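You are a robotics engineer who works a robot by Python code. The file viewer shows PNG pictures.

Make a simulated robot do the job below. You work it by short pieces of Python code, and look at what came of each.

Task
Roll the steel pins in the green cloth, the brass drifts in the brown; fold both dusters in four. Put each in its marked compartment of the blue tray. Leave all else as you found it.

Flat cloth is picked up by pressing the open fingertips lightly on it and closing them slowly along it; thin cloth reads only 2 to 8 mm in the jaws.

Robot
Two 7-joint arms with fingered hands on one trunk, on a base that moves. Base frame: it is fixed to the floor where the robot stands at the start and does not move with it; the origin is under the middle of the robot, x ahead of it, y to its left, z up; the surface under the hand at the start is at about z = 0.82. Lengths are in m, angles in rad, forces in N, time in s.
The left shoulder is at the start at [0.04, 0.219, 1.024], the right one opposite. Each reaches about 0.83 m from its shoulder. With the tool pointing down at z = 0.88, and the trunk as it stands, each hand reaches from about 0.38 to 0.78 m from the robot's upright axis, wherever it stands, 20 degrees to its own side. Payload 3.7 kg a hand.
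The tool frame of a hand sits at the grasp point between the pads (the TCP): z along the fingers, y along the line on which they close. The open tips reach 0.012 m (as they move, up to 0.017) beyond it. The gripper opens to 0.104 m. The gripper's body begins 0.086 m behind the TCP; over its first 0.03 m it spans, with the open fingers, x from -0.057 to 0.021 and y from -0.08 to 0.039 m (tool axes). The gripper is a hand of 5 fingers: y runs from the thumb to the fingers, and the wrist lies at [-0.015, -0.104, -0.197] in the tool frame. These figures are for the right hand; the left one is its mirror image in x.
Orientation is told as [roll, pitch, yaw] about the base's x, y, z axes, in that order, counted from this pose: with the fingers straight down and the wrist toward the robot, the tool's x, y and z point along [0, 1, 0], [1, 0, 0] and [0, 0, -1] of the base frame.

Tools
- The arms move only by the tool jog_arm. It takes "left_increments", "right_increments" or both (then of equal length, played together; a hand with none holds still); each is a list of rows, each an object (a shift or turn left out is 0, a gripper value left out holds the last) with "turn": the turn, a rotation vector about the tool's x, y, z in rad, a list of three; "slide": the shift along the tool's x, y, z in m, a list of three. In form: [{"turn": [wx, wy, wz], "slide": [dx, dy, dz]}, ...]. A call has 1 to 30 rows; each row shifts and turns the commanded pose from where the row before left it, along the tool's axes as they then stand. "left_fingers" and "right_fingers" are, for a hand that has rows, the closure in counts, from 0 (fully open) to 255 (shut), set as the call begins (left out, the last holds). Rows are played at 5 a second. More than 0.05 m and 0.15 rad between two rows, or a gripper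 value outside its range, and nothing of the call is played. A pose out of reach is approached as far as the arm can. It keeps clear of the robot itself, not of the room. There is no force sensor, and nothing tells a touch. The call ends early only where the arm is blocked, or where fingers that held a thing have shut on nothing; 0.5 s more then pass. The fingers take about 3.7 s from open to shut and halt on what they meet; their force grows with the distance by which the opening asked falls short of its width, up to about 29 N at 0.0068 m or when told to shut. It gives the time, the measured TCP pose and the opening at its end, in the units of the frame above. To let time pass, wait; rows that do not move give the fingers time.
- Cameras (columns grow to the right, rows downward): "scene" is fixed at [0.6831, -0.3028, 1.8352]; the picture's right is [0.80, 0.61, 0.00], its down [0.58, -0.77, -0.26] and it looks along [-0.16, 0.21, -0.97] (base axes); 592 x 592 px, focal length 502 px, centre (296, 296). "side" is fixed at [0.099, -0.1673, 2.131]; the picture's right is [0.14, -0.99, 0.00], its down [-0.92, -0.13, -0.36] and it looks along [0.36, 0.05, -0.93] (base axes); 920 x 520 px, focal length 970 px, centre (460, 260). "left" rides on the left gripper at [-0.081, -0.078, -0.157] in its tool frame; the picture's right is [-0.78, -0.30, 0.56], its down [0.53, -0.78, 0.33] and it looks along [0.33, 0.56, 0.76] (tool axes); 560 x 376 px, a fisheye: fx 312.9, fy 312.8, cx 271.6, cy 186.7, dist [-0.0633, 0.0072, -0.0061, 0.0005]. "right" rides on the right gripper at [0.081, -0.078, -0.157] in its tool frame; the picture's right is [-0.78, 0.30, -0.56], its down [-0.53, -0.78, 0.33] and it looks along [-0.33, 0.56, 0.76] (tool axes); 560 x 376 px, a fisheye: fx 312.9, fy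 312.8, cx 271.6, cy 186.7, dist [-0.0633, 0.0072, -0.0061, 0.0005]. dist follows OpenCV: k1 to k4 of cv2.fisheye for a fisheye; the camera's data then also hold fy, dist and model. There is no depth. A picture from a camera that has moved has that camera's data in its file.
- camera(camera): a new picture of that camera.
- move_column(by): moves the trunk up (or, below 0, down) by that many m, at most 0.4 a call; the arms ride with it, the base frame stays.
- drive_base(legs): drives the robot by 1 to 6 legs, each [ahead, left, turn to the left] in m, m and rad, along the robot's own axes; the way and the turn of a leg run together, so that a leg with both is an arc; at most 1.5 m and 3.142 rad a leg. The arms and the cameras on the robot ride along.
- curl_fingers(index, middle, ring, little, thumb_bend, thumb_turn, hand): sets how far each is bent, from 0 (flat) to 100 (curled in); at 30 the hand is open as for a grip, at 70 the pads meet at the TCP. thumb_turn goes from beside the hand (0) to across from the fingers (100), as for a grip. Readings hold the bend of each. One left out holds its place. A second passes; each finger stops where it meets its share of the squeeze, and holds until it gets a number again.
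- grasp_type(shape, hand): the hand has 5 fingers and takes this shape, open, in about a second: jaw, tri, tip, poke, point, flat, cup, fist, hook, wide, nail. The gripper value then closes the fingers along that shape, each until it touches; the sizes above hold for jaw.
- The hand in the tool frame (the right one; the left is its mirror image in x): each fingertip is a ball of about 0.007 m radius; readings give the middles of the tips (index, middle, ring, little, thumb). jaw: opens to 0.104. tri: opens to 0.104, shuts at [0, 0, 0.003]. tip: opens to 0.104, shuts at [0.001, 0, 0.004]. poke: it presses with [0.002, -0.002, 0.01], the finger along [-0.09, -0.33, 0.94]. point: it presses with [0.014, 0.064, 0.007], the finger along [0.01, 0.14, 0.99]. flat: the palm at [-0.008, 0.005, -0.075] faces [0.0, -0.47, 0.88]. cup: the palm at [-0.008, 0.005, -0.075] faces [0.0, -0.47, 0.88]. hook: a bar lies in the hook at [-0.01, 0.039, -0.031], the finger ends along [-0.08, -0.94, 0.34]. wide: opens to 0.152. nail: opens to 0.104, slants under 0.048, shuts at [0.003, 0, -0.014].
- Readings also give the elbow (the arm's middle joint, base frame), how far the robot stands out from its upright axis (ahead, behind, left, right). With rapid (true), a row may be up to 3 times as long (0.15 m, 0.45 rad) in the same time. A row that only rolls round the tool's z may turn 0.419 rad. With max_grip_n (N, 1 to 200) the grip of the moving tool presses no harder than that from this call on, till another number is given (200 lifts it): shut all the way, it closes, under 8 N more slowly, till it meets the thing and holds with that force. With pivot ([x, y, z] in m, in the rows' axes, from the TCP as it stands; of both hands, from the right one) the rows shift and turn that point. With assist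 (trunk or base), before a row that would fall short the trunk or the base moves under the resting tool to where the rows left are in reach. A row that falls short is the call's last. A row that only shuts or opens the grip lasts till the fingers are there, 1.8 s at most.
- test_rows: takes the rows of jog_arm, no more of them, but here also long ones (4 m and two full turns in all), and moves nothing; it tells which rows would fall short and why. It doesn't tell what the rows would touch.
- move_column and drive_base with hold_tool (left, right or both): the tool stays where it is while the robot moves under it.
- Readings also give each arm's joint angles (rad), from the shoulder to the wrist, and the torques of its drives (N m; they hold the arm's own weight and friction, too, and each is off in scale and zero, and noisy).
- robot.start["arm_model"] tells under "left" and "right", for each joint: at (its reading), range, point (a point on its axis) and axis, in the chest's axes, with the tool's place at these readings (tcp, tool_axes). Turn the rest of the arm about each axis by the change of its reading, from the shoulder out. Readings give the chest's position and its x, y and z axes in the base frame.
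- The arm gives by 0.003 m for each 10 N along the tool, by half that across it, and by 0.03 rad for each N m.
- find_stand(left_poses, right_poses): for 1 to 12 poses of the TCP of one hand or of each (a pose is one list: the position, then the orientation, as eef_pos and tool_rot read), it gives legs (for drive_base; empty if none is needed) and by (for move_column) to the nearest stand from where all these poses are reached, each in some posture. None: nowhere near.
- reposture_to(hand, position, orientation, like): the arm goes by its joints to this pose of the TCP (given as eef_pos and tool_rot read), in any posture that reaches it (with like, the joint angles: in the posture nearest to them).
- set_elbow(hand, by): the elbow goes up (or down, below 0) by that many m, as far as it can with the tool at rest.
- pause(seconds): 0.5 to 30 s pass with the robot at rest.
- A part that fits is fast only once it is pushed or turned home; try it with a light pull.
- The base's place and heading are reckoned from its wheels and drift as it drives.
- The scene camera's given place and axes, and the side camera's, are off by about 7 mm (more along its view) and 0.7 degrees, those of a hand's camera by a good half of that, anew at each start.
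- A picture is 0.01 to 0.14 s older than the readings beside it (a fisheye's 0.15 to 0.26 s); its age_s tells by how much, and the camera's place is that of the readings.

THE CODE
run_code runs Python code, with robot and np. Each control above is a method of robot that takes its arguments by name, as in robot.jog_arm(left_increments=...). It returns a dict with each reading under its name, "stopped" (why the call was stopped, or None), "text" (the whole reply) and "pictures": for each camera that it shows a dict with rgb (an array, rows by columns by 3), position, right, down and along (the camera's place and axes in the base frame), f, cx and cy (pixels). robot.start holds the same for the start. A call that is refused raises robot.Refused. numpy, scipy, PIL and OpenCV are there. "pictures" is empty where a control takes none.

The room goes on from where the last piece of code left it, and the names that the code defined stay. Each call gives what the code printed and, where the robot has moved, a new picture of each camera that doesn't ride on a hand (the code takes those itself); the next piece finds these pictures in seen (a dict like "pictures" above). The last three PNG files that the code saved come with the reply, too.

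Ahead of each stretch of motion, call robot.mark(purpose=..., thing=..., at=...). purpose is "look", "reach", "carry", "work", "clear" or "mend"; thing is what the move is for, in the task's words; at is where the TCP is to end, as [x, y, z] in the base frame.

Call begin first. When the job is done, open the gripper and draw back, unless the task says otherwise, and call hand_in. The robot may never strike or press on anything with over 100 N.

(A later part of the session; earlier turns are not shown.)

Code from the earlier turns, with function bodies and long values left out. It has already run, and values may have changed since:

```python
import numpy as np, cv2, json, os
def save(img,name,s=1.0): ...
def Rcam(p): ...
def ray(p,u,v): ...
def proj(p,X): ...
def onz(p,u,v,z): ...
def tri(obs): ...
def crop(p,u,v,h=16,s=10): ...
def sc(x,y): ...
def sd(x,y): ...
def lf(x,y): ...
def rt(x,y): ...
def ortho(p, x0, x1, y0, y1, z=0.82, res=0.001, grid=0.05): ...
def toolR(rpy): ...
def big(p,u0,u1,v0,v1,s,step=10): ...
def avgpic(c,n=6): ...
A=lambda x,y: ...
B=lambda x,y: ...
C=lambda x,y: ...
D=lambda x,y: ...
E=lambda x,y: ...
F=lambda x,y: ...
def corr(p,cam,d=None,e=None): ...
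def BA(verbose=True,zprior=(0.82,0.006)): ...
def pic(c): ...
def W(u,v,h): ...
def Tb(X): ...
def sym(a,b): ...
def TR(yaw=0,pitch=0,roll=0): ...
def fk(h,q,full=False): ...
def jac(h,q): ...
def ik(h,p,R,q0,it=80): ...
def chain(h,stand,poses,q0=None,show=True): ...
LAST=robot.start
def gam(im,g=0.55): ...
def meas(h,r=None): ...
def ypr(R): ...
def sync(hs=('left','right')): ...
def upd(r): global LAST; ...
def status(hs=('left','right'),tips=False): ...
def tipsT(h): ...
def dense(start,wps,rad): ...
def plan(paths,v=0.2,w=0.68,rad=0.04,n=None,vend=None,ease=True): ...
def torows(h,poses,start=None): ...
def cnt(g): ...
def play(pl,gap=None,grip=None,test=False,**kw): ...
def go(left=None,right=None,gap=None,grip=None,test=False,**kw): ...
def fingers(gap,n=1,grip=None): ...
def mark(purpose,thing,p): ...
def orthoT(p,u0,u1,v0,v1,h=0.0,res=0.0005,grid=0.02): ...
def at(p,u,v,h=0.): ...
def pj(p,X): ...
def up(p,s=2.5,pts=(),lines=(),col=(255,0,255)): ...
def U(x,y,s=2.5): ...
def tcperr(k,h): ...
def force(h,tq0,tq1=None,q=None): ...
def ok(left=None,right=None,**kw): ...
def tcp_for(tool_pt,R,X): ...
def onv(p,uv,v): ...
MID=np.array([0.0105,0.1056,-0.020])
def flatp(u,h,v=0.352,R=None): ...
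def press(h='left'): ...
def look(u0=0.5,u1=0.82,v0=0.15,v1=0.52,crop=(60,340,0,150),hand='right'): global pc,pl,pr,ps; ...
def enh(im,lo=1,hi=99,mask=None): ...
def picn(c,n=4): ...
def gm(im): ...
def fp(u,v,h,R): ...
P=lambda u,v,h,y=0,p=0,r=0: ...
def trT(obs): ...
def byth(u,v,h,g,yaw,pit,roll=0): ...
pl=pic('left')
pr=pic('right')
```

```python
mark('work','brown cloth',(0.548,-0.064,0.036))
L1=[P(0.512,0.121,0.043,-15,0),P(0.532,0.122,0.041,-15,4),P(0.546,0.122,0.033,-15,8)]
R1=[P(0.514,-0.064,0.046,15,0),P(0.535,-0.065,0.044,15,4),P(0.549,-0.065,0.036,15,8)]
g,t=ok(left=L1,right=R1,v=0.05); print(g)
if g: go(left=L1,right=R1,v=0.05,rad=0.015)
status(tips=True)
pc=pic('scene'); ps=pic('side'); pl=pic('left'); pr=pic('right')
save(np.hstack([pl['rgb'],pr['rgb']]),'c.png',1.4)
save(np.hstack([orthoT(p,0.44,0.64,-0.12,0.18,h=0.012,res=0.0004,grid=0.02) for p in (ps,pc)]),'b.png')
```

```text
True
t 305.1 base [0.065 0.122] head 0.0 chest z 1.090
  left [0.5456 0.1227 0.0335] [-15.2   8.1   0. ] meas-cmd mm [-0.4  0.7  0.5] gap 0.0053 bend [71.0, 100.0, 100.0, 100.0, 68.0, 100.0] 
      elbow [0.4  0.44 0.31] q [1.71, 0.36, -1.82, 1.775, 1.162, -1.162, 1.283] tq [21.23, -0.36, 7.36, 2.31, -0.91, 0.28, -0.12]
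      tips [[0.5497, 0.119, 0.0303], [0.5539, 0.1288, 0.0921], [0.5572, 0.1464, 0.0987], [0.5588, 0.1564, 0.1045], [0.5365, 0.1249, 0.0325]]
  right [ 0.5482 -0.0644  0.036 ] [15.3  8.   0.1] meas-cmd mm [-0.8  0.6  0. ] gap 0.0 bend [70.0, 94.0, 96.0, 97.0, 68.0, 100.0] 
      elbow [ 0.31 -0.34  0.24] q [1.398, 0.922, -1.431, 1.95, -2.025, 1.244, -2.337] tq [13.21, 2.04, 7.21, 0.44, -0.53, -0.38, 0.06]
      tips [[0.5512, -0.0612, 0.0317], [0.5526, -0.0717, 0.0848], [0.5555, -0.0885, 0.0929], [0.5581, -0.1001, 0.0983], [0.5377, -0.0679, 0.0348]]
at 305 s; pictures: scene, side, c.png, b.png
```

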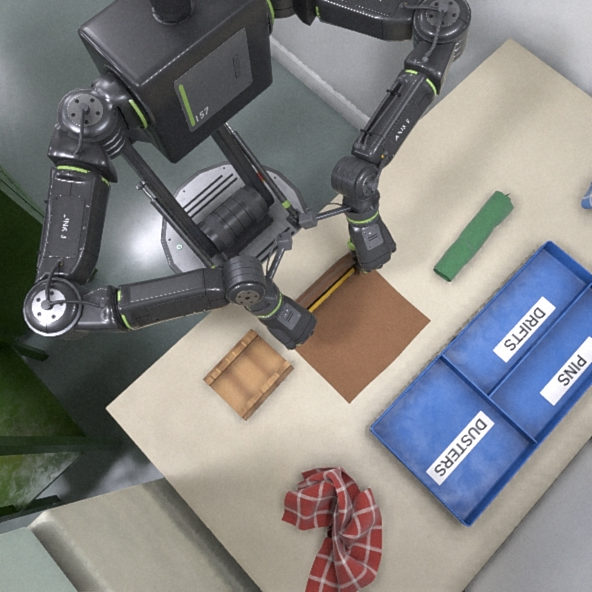

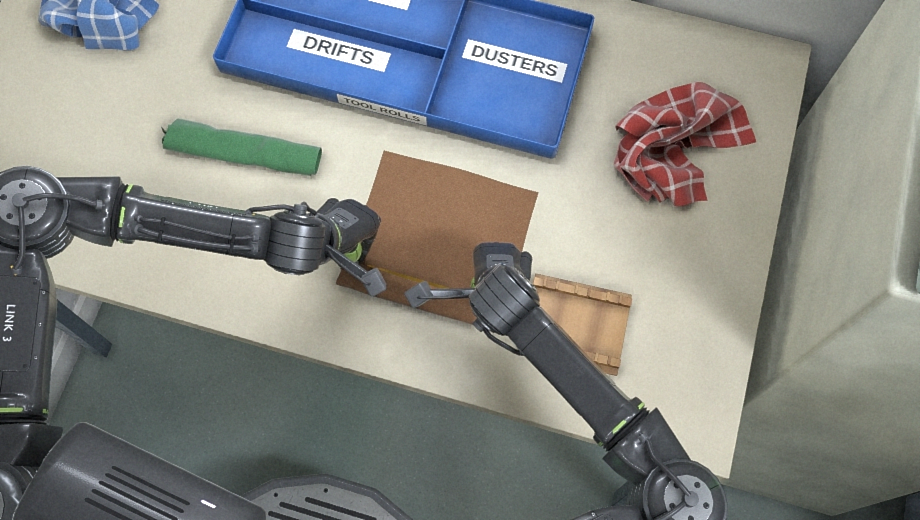

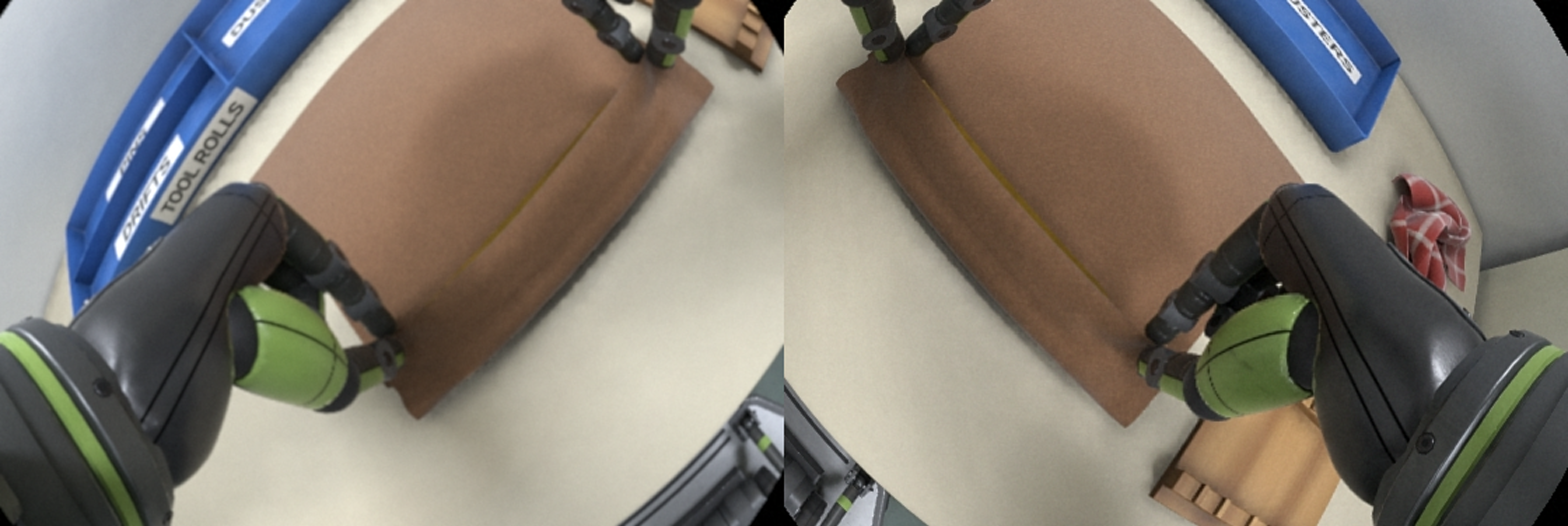

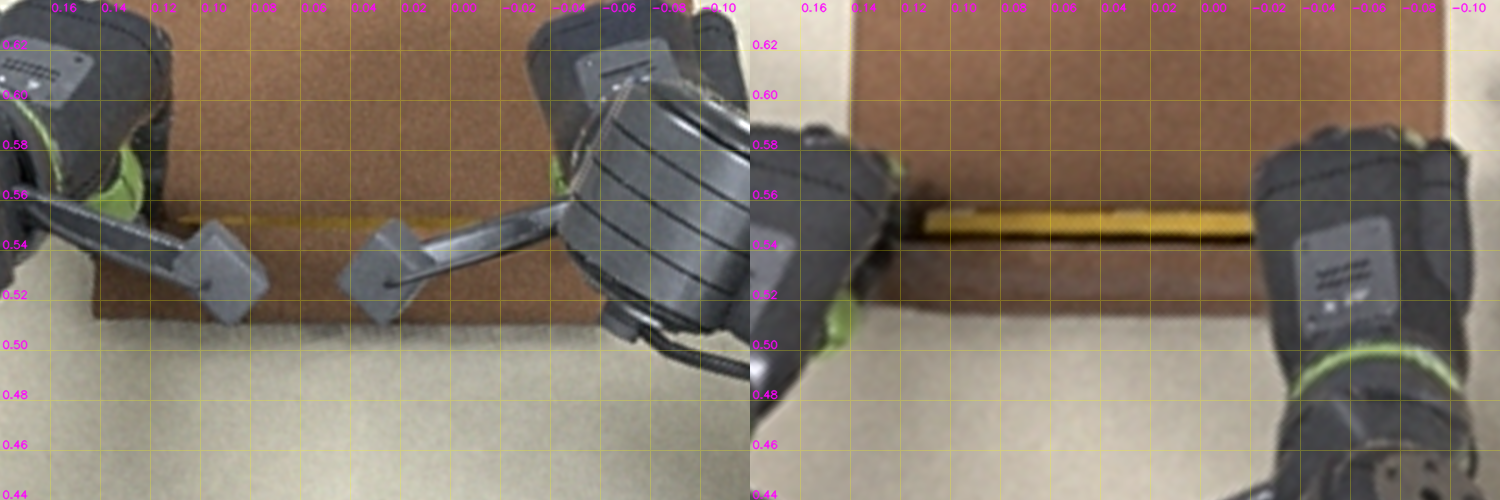

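```python
go(left=[P(0.558,0.122,0.025,-15,10)],right=[P(0.561,-0.065,0.028,15,10)],v=0.04)
go(left=[P(0.567,0.122,0.025,-15,10)],right=[P(0.570,-0.065,0.028,15,10)],gap={'left':0.02,'right':0.02},n=4,ease=False)
status(tips=True)
pc=pic('scene'); ps=pic('side'); pl=pic('left'); pr=pic('right')
save(np.hstack([gam(pl['rgb'],0.8),gam(pr['rgb'],0.8)]),'c.png',1.4)
save(np.hstack([orthoT(p,0.44,0.64,-0.12,0.18,h=0.012,res=0.0004,grid=0.02) for p in (ps,pc)]),'b.png')
```

```text
t 307.2 base [0.065 0.122] head 0.0 chest z 1.089
  left [0.5668 0.1237 0.0249] [-15.    9.8   0.1] meas-cmd mm [-0.2  1.7 -0.1] gap 0.0206 bend [62.0, 93.0, 95.0, 96.0, 63.0, 100.0] 
      elbow [0.41 0.43 0.3 ] q [1.698, 0.33, -1.833, 1.658, 1.222, -1.127, 1.19] tq [20.3, -1.28, 7.74, 2.06, -0.69, 0.46, -0.07]
      tips [[0.5819, 0.1197, 0.0179], [0.5727, 0.1305, 0.0723], [0.5756, 0.1473, 0.0817], [0.5794, 0.1591, 0.0875], [0.5487, 0.1283, 0.0251]]
  right [ 0.5701 -0.0648  0.0279] [15.  10.   0.1] meas-cmd mm [ 0.1  0.2 -0.1] gap 0.0178 bend [62.0, 93.0, 95.0, 96.0, 63.0, 100.0] 
      elbow [ 0.32 -0.32  0.23] q [1.4, 0.86, -1.435, 1.826, -1.988, 1.244, -2.403] tq [14.39, 1.07, 7.2, 0.39, -0.38, -0.45, 0.03]
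      tips [[0.5859, -0.0607, 0.0216], [0.5765, -0.0712, 0.0749], [0.5794, -0.0888, 0.0838], [0.5828, -0.0996, 0.0905], [0.5522, -0.0688, 0.0278]]
at 307 s; pictures: scene, side, c.png, b.png
```

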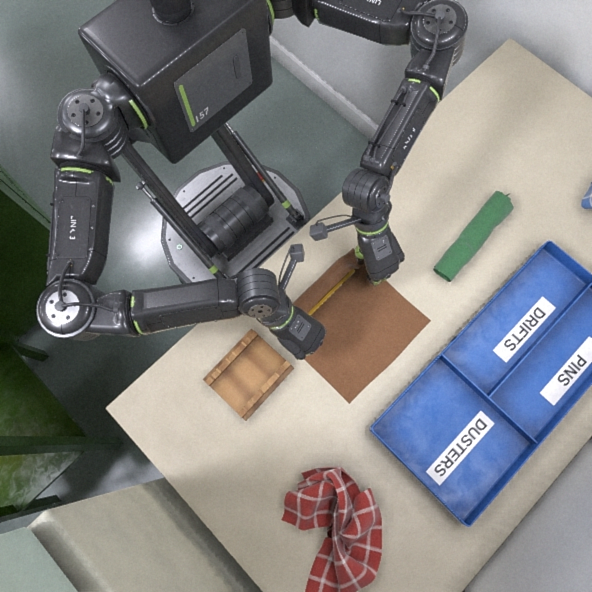

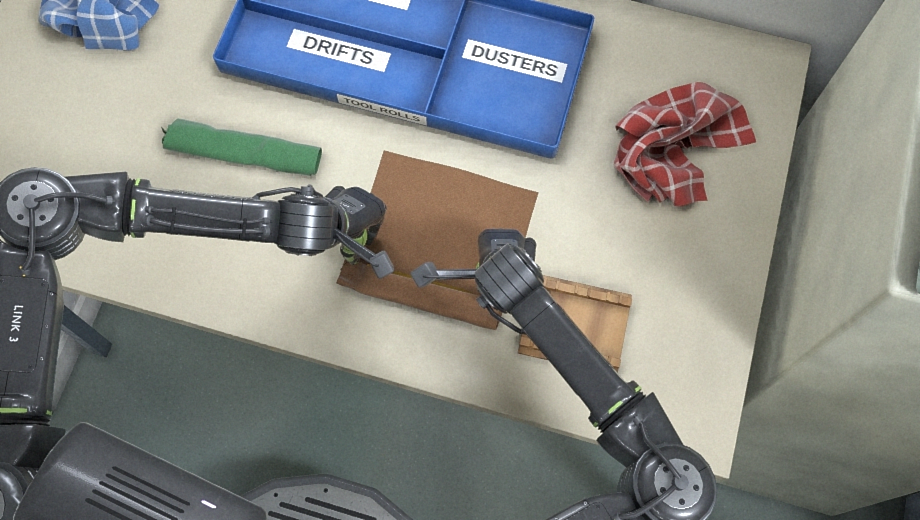

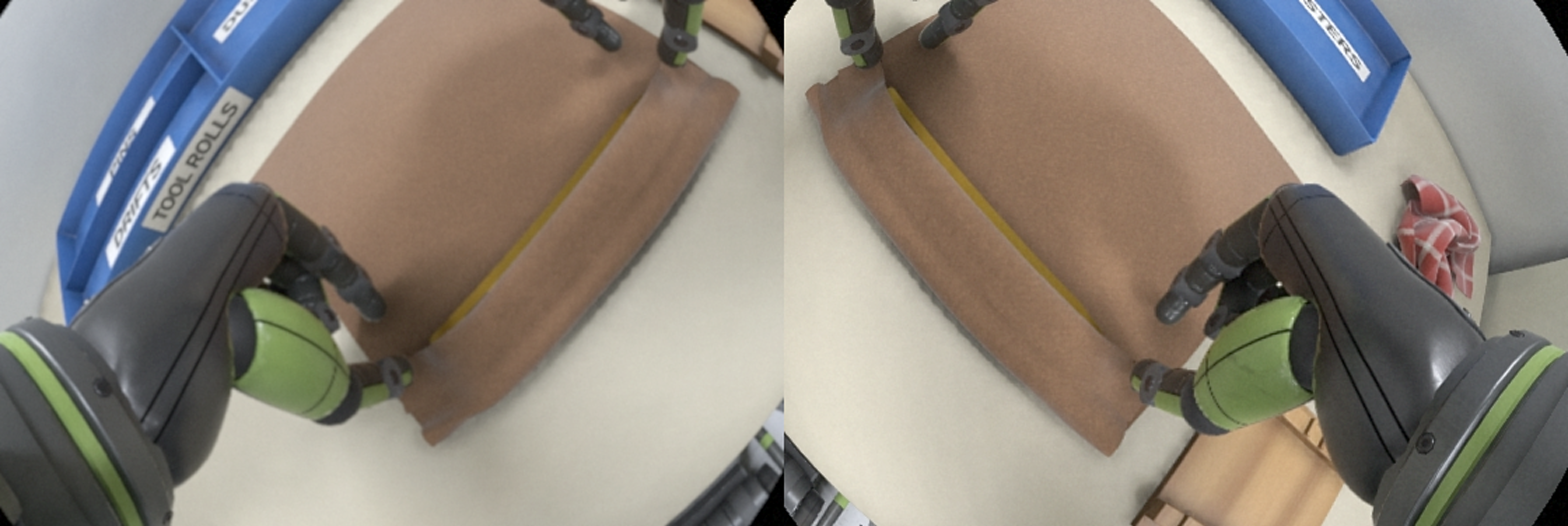

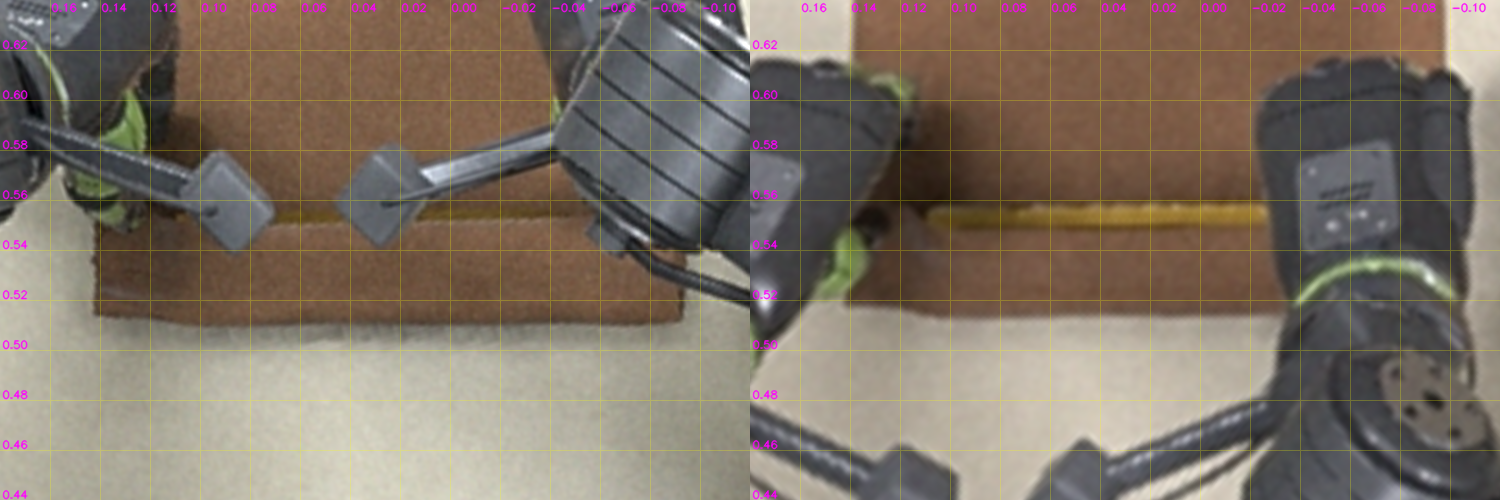

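```python
MIDR=MID*np.array([-1,1,1])
def flatr(u,h,v,R): return (tcp_for(MIDR,R,(u,v,h)),R)
Rr=TR(0,-28,1.5)
seq=[P(0.57,-0.065,0.06,15,5),P(0.53,-0.02,0.05,5,-15),flatr(0.575,0.05,0.0,Rr),flatr(0.575,0.022,0.0,Rr),flatr(0.64,0.022,0.0,Rr),flatr(0.70,0.022,0.0,Rr),flatr(0.77,0.022,0.0,Rr)]
for st in [(0.065,0.122,1.09),(0.03,0.122,1.09),(0.065,0.122,1.14)]:
    print(st); chain('right',st,seq)
print(np.round(robot.start['arm_model']['right']['range'],2))
print(ok(right=seq)[1][:700])
```

```text
(0.065, 0.122, 1.09)
   right [ 0.57  -0.065  0.06 ] err 0.000 margin 0.61 [ 1.59  0.92 -1.62  1.91 -1.97  1.13 -2.32] elbow [ 0.31 -0.34  0.27]
   right [ 0.53 -0.02  0.05] err 0.000 margin 0.20 [ 1.49  0.9  -1.71  2.3  -2.66  1.31 -1.63] elbow [ 0.32 -0.33  0.25]
   right [ 0.491  0.011 -0.017] err 0.033 margin 0.00 [ 1.85  0.22 -2.57  2.35 -2.86  1.6  -0.5 ] elbow [ 0.41 -0.15  0.34]
   right [ 0.491  0.011 -0.045] err 0.049 margin 0.00 [ 1.77  0.19 -2.57  2.29 -2.86  1.62 -0.46] elbow [ 0.41 -0.14  0.32]
   right [ 0.556  0.011 -0.045] err 0.051 margin 0.00 [ 1.8   0.25 -2.57  2.1  -2.86  1.39 -0.55] elbow [ 0.41 -0.16  0.33]
   right [ 0.616  0.011 -0.045] err 0.054 margin 0.00 [ 1.8   0.27 -2.57  1.9  -2.86  1.19 -0.61] elbow [ 0.41 -0.17  0.33]
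   right [ 0.686  0.011 -0.045] err 0.061 margin 0.00 [ 1.7   0.32 -2.45  1.63 -2.86  0.98 -0.81] elbow [ 0.41 -0.18  0.3 ]
(0.03, 0.122, 1.09)
   right [ 0.57  -0.065  0.06 ] err 0.000 margin 0.60 [ 1.61  0.84 -1.64  1.75 -1.92  1.09 -2.4 ] elbow [ 0.29 -0.32  0.28]
   right [ 0.53 -0.02  0.05] err 0.000 margin 0.24 [ 1.51  0.86 -1.71  2.17 -2.62  1.22 -1.67] elbow [ 0.29 -0.32  0.26]
   right [ 0.491  0.011 -0.017] err 0.037 margin 0.00 [ 1.87  0.26 -2.57  2.25 -2.86  1.48 -0.55] elbow [ 0.37 -0.17  0.35]
   right [ 0.491  0.011 -0.045] err 0.049 margin 0.00 [ 1.79  0.23 -2.57  2.19 -2.86  1.49 -0.51] elbow [ 0.38 -0.16  0.32]
   right [ 0.556  0.011 -0.045] err 0.053 margin 0.00 [ 1.81  0.26 -2.57  1.99 -2.86  1.27 -0.59] elbow [ 0.37 -0.17  0.33]
   right [ 0.616  0.011 -0.045] err 0.067 margin 0.00 [ 1.76  0.3  -2.54  1.77 -2.86  1.09 -0.7 ] elbow [ 0.37 -0.18  0.31]
   right [ 0.686  0.011 -0.045] err 0.052 margin 0.00 [ 1.64  0.33 -2.37  1.47 -2.86  0.88 -0.91] elbow [ 0.37 -0.18  0.28]
(0.065, 0.122, 1.14)
   right [ 0.57  -0.065  0.06 ] err 0.000 margin 0.62 [ 1.49  0.91 -1.66  1.89 -2.08  1.05 -2.28] elbow [ 0.31 -0.33  0.3 ]
   right [ 0.53 -0.02  0.05] err 0.000 margin 0.04 [ 1.34  0.88 -1.73  2.25 -2.83  1.27 -1.59] elbow [ 0.31 -0.33  0.27]
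   right [ 0.491  0.011 -0.017] err 0.063 margin 0.00 [ 1.71  0.16 -2.57  2.23 -2.86  1.62 -0.43] elbow [ 0.42 -0.14  0.35]
   right [ 0.491  0.011 -0.045] err 0.080 margin 0.00 [ 1.64  0.13 -2.57  2.16 -2.86  1.62 -0.4 ] elbow [ 0.42 -0.13  0.33]
   right [ 0.556  0.011 -0.045] err 0.074 margin 0.00 [ 1.67  0.19 -2.57  1.98 -2.86  1.4  -0.49] elbow [ 0.42 -0.15  0.34]
   right [ 0.616  0.011 -0.045] err 0.072 margin 0.00 [ 1.67  0.21 -2.57  1.79 -2.86  1.2  -0.54] elbow [ 0.42 -0.15  0.34]
   right [ 0.686  0.011 -0.045] err 0.065 margin 0.00 [ 1.64  0.19 -2.57  1.51 -2.86  0.97 -0.59] elbow [ 0.42 -0.14  0.33]
[[-1.15  2.97]
 [-0.4   2.57]
 [-2.57  2.57]
 [ 0.03  2.51]
 [-2.86  2.86]
 [-2.01  2.01]
 [-3.    3.  ]]
right hand would fall short: row 6, 7, 8 (row 6: joint 5 at its end (1 is at the shoulder); short by 0.022 m and 0.07 rad; another posture of the arm reaches the last pose; with assist the robot looks for a place from which the rows are in reach)
right hand would fall short: row 6, 7, 8 (row 6: joint 5 at its end (1 is at the shoulder); short by 0.022 m and 0.07 rad; another posture of the arm reaches the last pose; with assist the robot looks for a place from which the rows are in reach)
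at 307 s; pictures: scene, side
```

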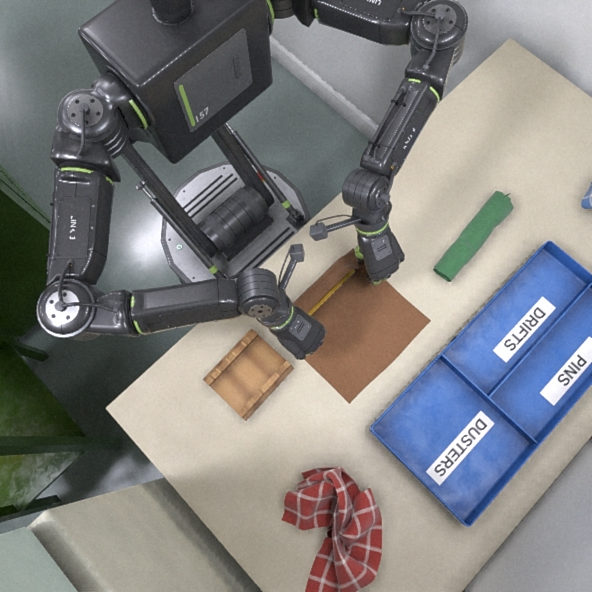

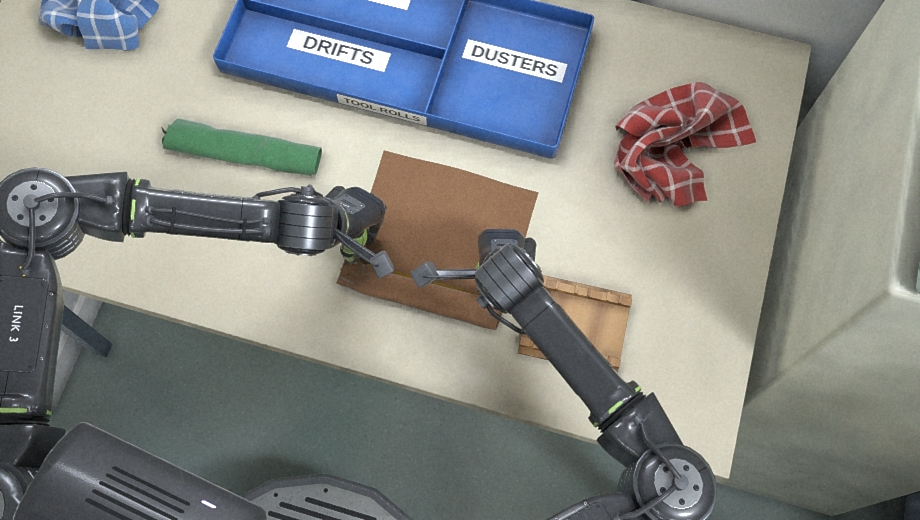

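```python
Rl=TR(0,-28,-1.5)
seq=[P(0.567,0.122,0.06,-10,5),P(0.53,0.07,0.05,-5,-15),flatp(0.575,0.05,0.056,Rl),flatp(0.575,0.022,0.056,Rl),flatp(0.64,0.022,0.056,Rl),flatp(0.70,0.022,0.056,Rl),flatp(0.77,0.022,0.056,Rl)]
for st in [(0.065,0.122,1.09),(0.065,0.0,1.09),(0.065,-0.1,1.09)]:
    print(st); chain('left',st,seq)
print(ok(left=seq)[1][:700])
```

```text
(0.065, 0.122, 1.09)
   left [0.567 0.122 0.06 ] err 0.000 margin 0.71 [ 1.64  0.35 -1.68  1.73  1.09 -1.3   1.3 ] elbow [0.41 0.43 0.29]
   left [0.53 0.07 0.05] err 0.000 margin 0.46 [ 1.58  0.19 -1.78  1.96  0.61 -1.54  1.79] elbow [0.42 0.38 0.27]
   left [ 0.491  0.045 -0.017] err 0.000 margin 0.17 [ 1.12  0.07 -1.77  1.93 -0.03 -1.84  1.77] elbow [0.39 0.35 0.13]
   left [ 0.491  0.045 -0.045] err 0.000 margin 0.32 [ 0.67  0.1  -1.44  1.88 -0.45 -1.68  1.38] elbow [0.3  0.35 0.02]
   left [ 0.556  0.045 -0.045] err 0.000 margin 0.46 [ 0.63  0.06 -1.23  1.71 -0.45 -1.47  1.25] elbow [0.3  0.34 0.02]
   left [ 0.616  0.045 -0.045] err 0.000 margin 0.43 [ 0.73  0.03 -1.19  1.52 -0.36 -1.33  1.26] elbow [0.32 0.33 0.04]
   left [ 0.686  0.045 -0.045] err 0.000 margin 0.39 [ 0.89 -0.01 -1.22  1.23 -0.24 -1.15  1.32] elbow [0.36 0.32 0.08]
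(0.065, 0.0, 1.09)
   left [0.567 0.122 0.06 ] err 0.000 margin 0.61 [ 1.61  0.72 -1.64  1.9   1.09 -1.24  1.1 ] elbow [0.35 0.41 0.28]
   left [0.53 0.07 0.05] err 0.000 margin 0.29 [ 1.45  0.63 -1.66  2.22  0.49 -1.49  1.59] elbow [0.37 0.39 0.24]
   left [ 0.491  0.045 -0.017] err 0.000 margin 0.27 [ 0.83  0.51 -1.51  2.24 -0.27 -1.69  1.49] elbow [0.32 0.36 0.08]
   left [ 0.491  0.045 -0.045] err 0.000 margin 0.34 [ 0.52  0.47 -1.27  2.18 -0.45 -1.53  1.29] elbow [0.25 0.35 0.02]
   left [ 0.556  0.045 -0.045] err 0.000 margin 0.51 [ 0.54  0.41 -1.1   2.   -0.36 -1.37  1.2 ] elbow [0.26 0.33 0.02]
   left [ 0.616  0.045 -0.045] err 0.000 margin 0.71 [ 0.61  0.36 -1.03  1.8  -0.28 -1.23  1.15] elbow [0.29 0.31 0.03]
   left [ 0.686  0.045 -0.045] err 0.000 margin 0.69 [ 0.73  0.28 -1.01  1.53 -0.21 -1.07  1.13] elbow [0.32 0.29 0.05]
(0.065, -0.1, 1.09)
   left [0.567 0.122 0.06 ] err 0.000 margin 0.59 [ 1.58  0.99 -1.6   1.93  1.16 -1.16  0.85] elbow [0.29 0.38 0.27]
   left [0.53 0.07 0.05] err 0.000 margin 0.20 [ 1.33  1.   -1.53  2.31  0.48 -1.28  1.38] elbow [0.29 0.38 0.23]
   left [ 0.491  0.045 -0.017] err 0.000 margin 0.14 [ 0.79  0.89 -1.46  2.38 -0.25 -1.45  1.54] elbow [0.26 0.35 0.12]
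   left [ 0.491  0.045 -0.045] err 0.000 margin 0.20 [ 0.6   0.87 -1.34  2.31 -0.35 -1.37  1.49] elbow [0.23 0.35 0.09]
   left [ 0.556  0.045 -0.045] err 0.000 margin 0.39 [ 0.65  0.79 -1.22  2.12 -0.23 -1.23  1.41] elbow [0.25 0.33 0.09]
   left [ 0.616  0.045 -0.045] err 0.000 margin 0.59 [ 0.72  0.71 -1.16  1.92 -0.14 -1.11  1.34] elbow [0.28 0.31 0.09]
   left [ 0.686  0.045 -0.045] err 0.000 margin 0.87 [ 0.81  0.6  -1.13  1.64 -0.06 -0.96  1.26] elbow [0.31 0.28 0.09]
every row is in reach
at 307 s; pictures: scene, side
```

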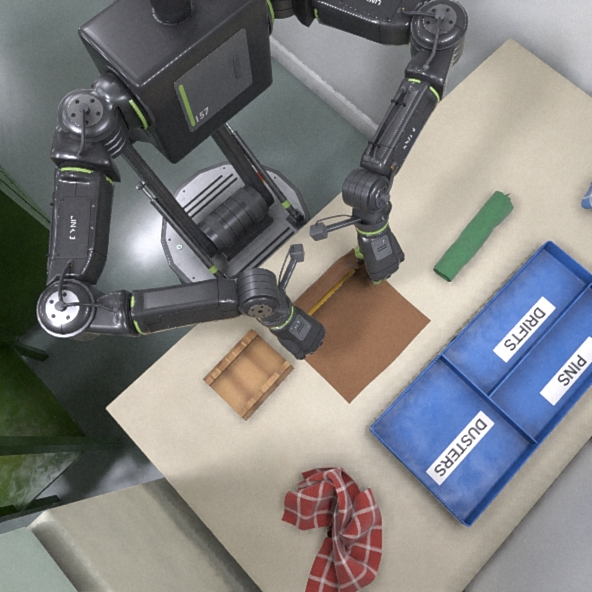

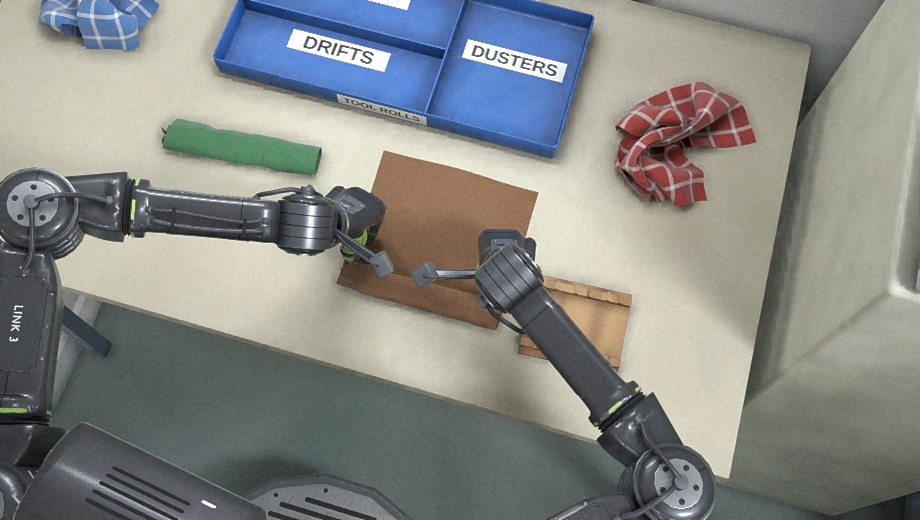

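```python
mark('reach','brown cloth',flatp(0.567,0.035,0.056,Rl)[0])
L1=[P(0.568,0.122,0.05,-14,8),P(0.55,0.10,0.065,-9,-3)]
R1=[P(0.571,-0.068,0.055,15,8),P(0.585,-0.19,0.075,22,0)]
g,t=ok(left=L1,right=R1,v=0.15); print(g)
go(left=L1,right=R1,v=0.15,rad=0.015)
upd(robot.grasp_type(shape='flat',hand='left'))
L2=[P(0.515,0.065,0.03,-4,-18),flatp(0.567,0.06,0.056,Rl),flatp(0.567,0.038,0.056,Rl)]
g,t=ok(left=L2,v=0.08); print(g)
if g: go(left=L2,v=0.08,vend=0.04,rad=0.02)
status(tips=True)
look(0.44,0.76,-0.12,0.20,crop=(0,330,0,220))
```

```text
True
True
t 312.3 base [0.065 0.122] head 0.0 chest z 1.088
  left [ 0.482   0.0466 -0.0295] [ -0.3 -28.   -1.4] meas-cmd mm [-1.   1.6 -0.5] gap 0.0 bend [0.0, 0.0, 0.0, 1.0, 32.0, 0.0] 
      elbow [0.41 0.31 0.21] q [1.412, -0.033, -2.053, 1.944, 0.257, -1.813, 2.154] tq [17.71, -1.78, 7.03, 4.16, -1.08, -0.42, -0.17]
      tips [[0.556, 0.0357, 0.0389], [0.5667, 0.0577, 0.0381], [0.5574, 0.0791, 0.0378], [0.5319, 0.1024, 0.0356], [0.5084, 0.0067, 0.0394]]
  right [ 0.5852 -0.1903  0.0747] [22.  -0.1  0.2] meas-cmd mm [ 0.2 -0.3 -0.3] gap 0.0178 bend [62.0, 93.0, 95.0, 96.0, 63.0, 100.0] 
      elbow [ 0.24 -0.38  0.25] q [1.389, 1.189, -1.325, 1.772, -1.756, 1.025, -2.92] tq [12.76, 2.88, 7.75, 0.08, -0.06, -0.62, -0.01]
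      tips [[0.6012, -0.184, 0.0713], [0.5847, -0.1992, 0.1218], [0.5882, -0.2168, 0.1302], [0.5918, -0.2276, 0.1367], [0.5682, -0.1963, 0.0714]]
at 312 s; pictures: scene, side, a.png, b.png
```

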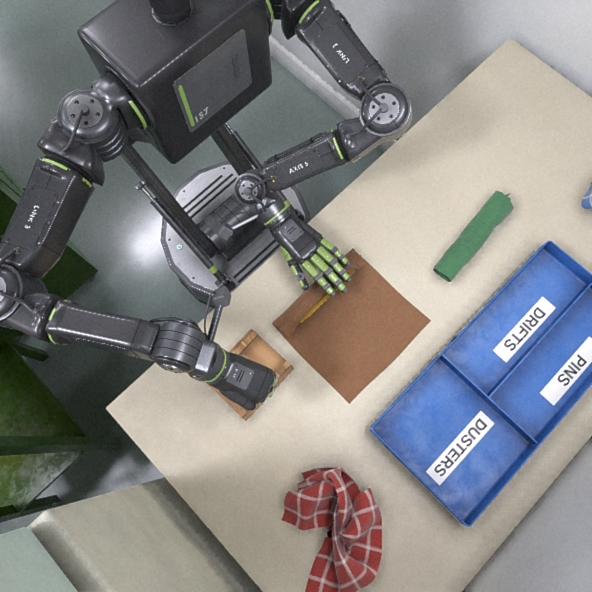

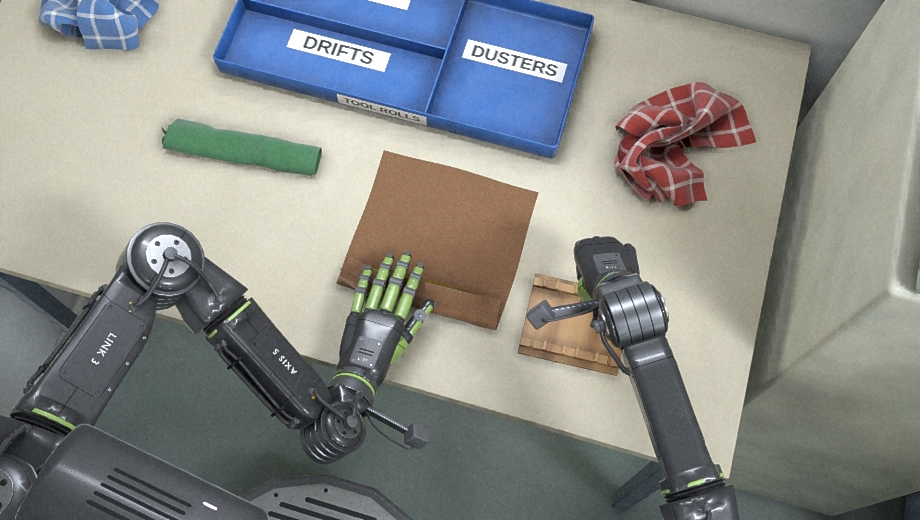

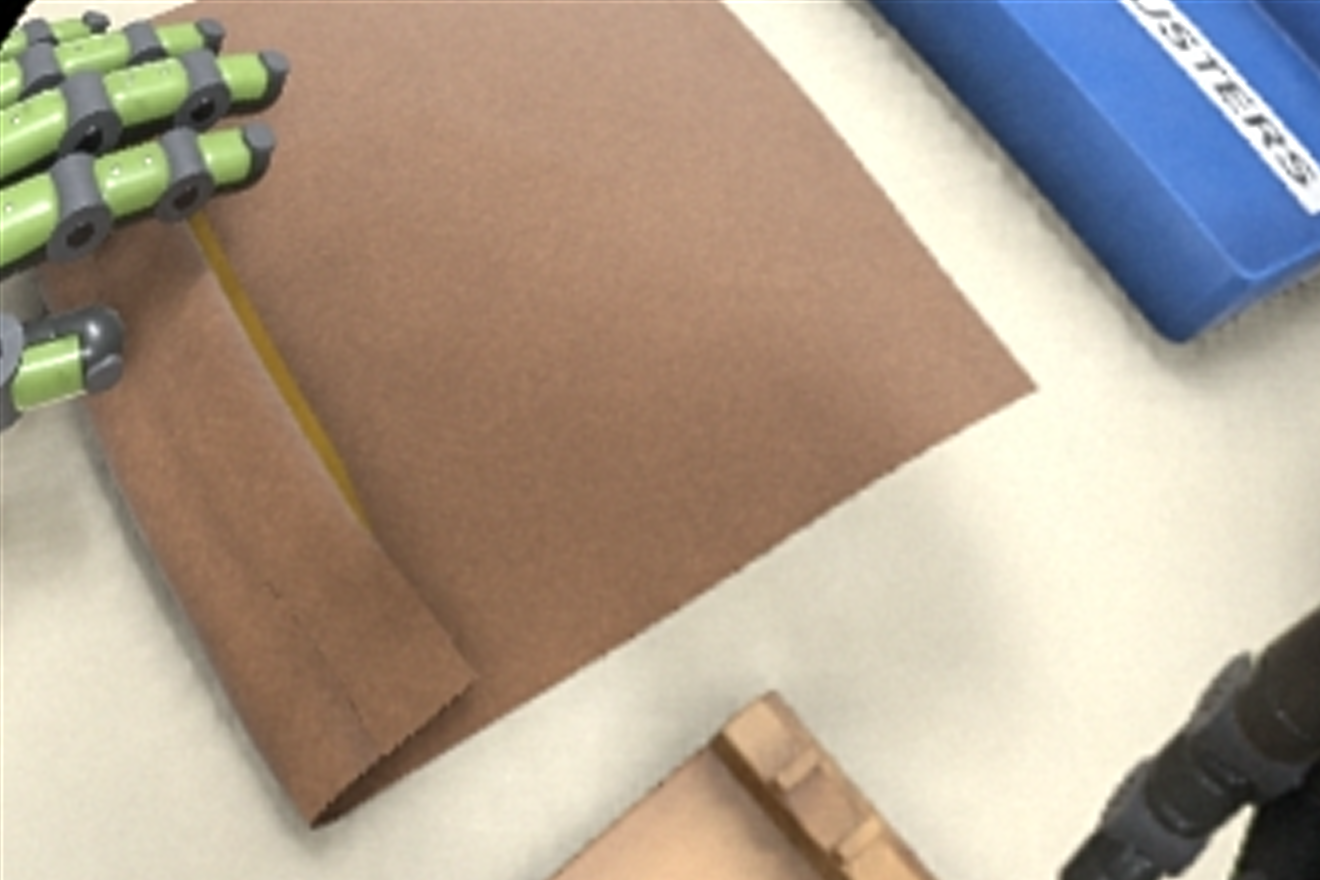

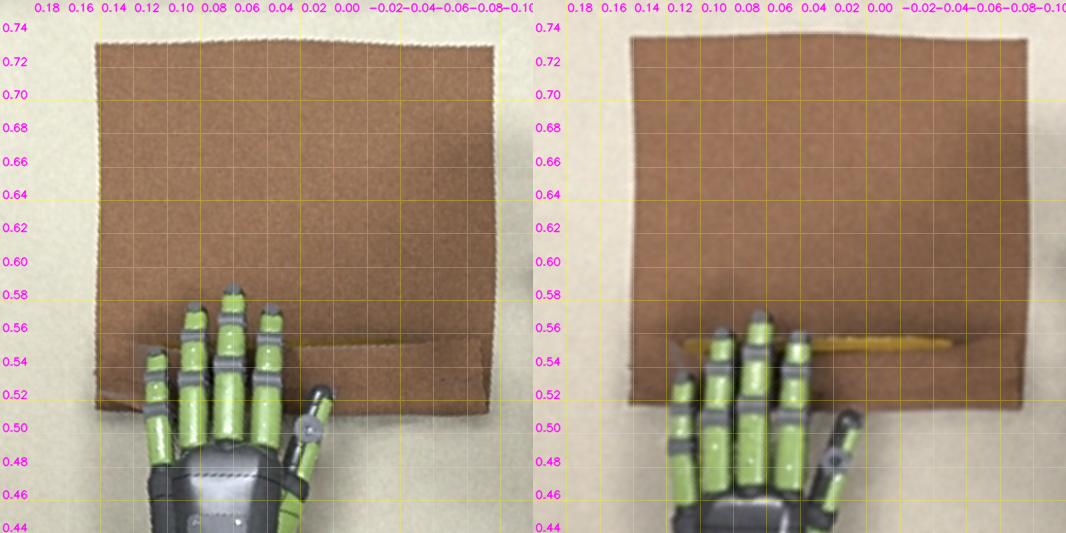

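```python
mark('work','brown cloth',flatp(0.61,0.021,0.046,Rl)[0])
tq0=np.array(LAST['left_joint torques'])
go(left=[flatp(0.570,0.030,0.046,Rl),flatp(0.570,0.0205,0.046,Rl)],v=0.035,rad=0.005)
press('left')
go(left=[flatp(0.612,0.0205,0.046,Rl)],v=0.035)
press('left'); status(['left'])
look(0.44,0.76,-0.12,0.20,crop=(0,330,0,220))
```

```text
mid tip [0.5704 0.0472 0.0213] give mm [-0.2  0.7  0.3] ypr [ -0.3 -27.9  -1.4] bend [0.0, 0.0, 0.0, 1.0, 32.0, 0.0] F [-0.5  4.1  3.8]
mid tip [0.6124 0.0474 0.0217] give mm [-0.2  0.9  0.6] ypr [ -0.3 -27.9  -1.5] bend [0.0, 0.0, 0.0, 1.0, 32.0, 0.0] F [-3.9  3.9  4.1]
t 315.4 base [0.065 0.122] head 0.0 chest z 1.088
  left [ 0.5276  0.0362 -0.0457] [ -0.3 -27.9  -1.5] meas-cmd mm [-0.4  1.3  0.8] gap 0.0 bend [0.0, 0.0, 0.0, 1.0, 32.0, 0.0] 
      elbow [0.41 0.33 0.18] q [1.321, 0.009, -1.977, 1.777, 0.159, -1.669, 2.018] tq [17.3, -2.79, 6.45, 3.01, -1.22, -0.29, -0.16]
at 315 s; pictures: scene, side, a.png, b.png
```

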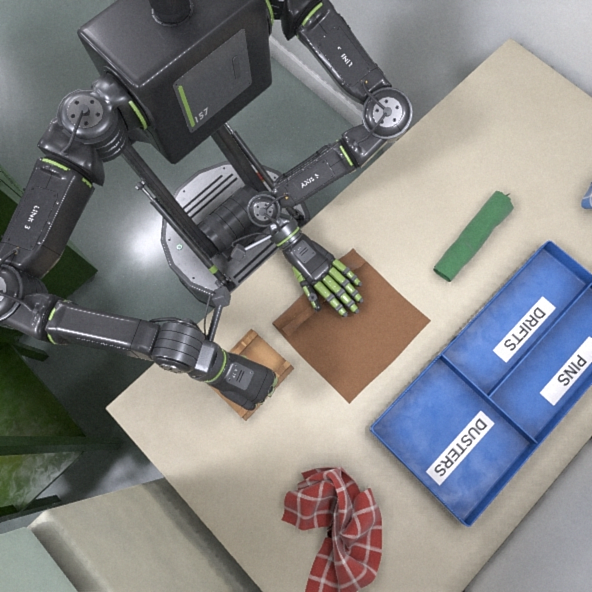

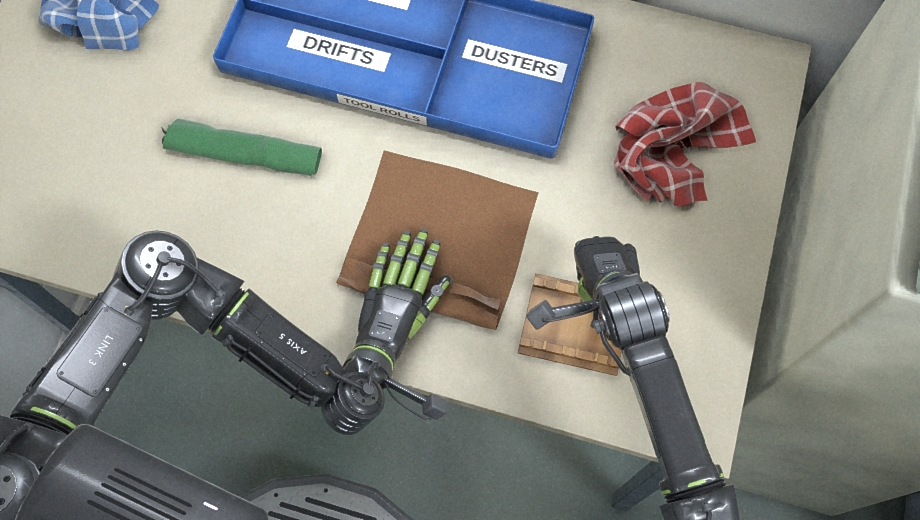

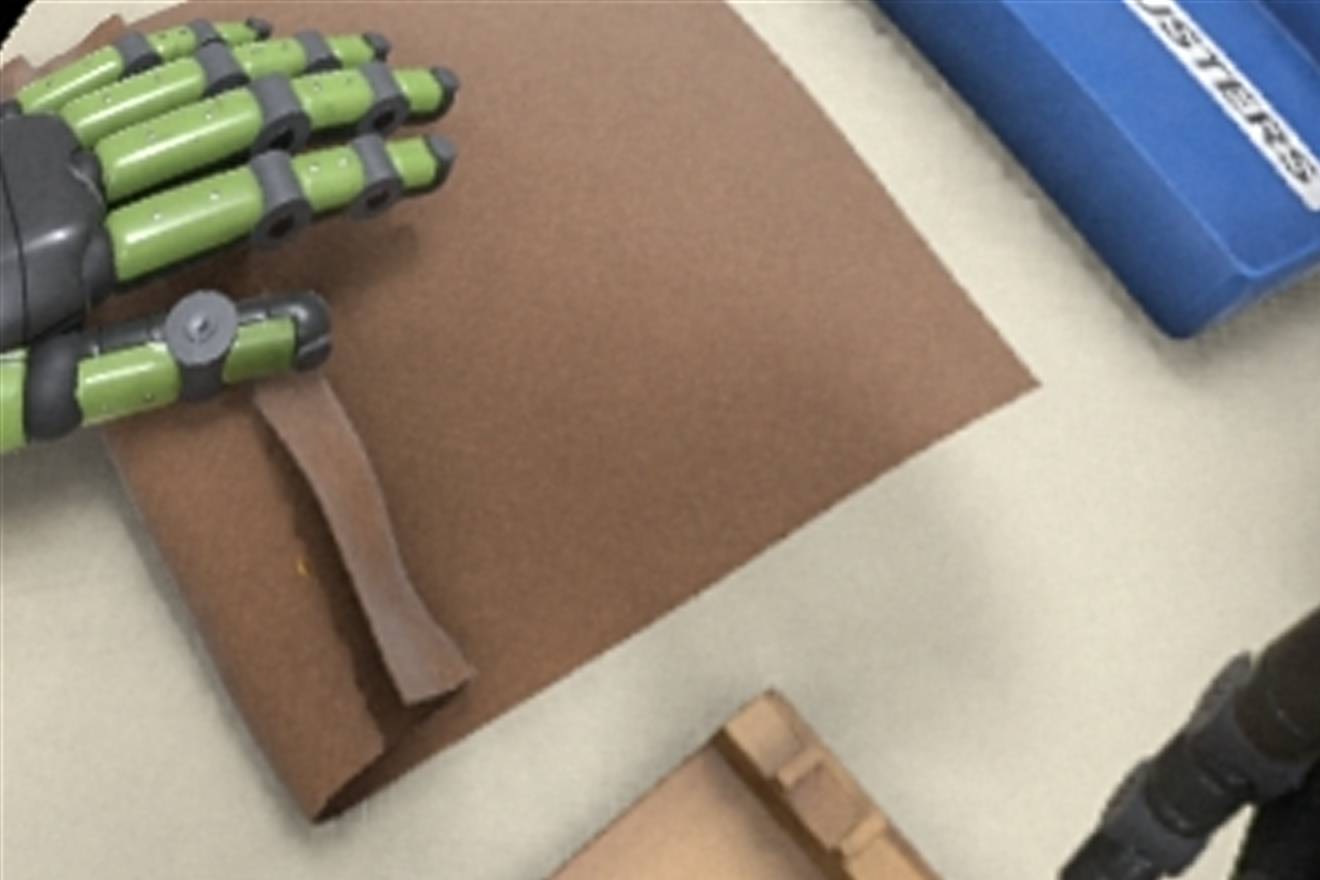

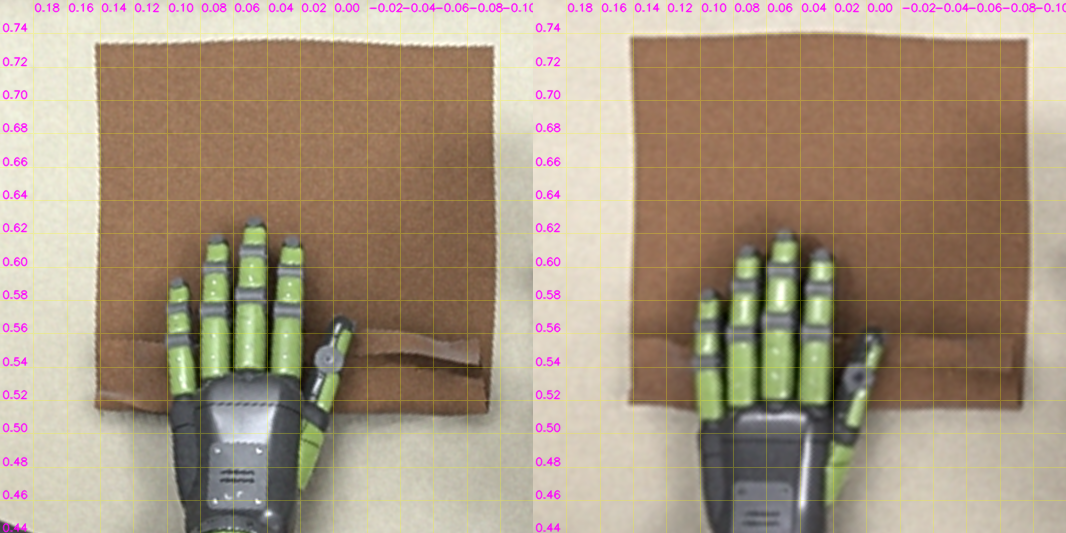

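```python
mark('work','brown cloth',flatp(0.655,0.019,0.047,Rl)[0])
go(left=[flatp(0.616,0.0185,0.046,Rl),flatp(0.655,0.0185,0.047,Rl)],v=0.035,rad=0.003)
press('left'); status(['left'])
look(0.44,0.76,-0.12,0.20,crop=(0,330,0,220))
save(gam(pl['rgb'],0.8),'c.png',2)
```

```text
mid tip [0.6544 0.0476 0.021 ] give mm [-1.2  0.1  2. ] ypr [ -0.3 -28.   -1.8] bend [0.0, 0.0, 0.0, 1.0, 70.0, 0.0] F [-5.2  2.1  4.7]
t 317.3 base [0.065 0.122] head 0.0 chest z 1.088
  left [ 0.5697  0.0363 -0.0465] [ -0.3 -28.   -1.8] meas-cmd mm [-1.3  0.4  2. ] gap 0.0 bend [0.0, 0.0, 0.0, 1.0, 70.0, 0.0] 
      elbow [0.41 0.33 0.19] q [1.342, 0.023, -1.963, 1.656, 0.171, -1.529, 1.988] tq [17.84, -1.57, 5.41, 2.54, -0.66, -0.24, -0.29]
at 317 s; pictures: scene, side, a.png, b.png, c.png
```

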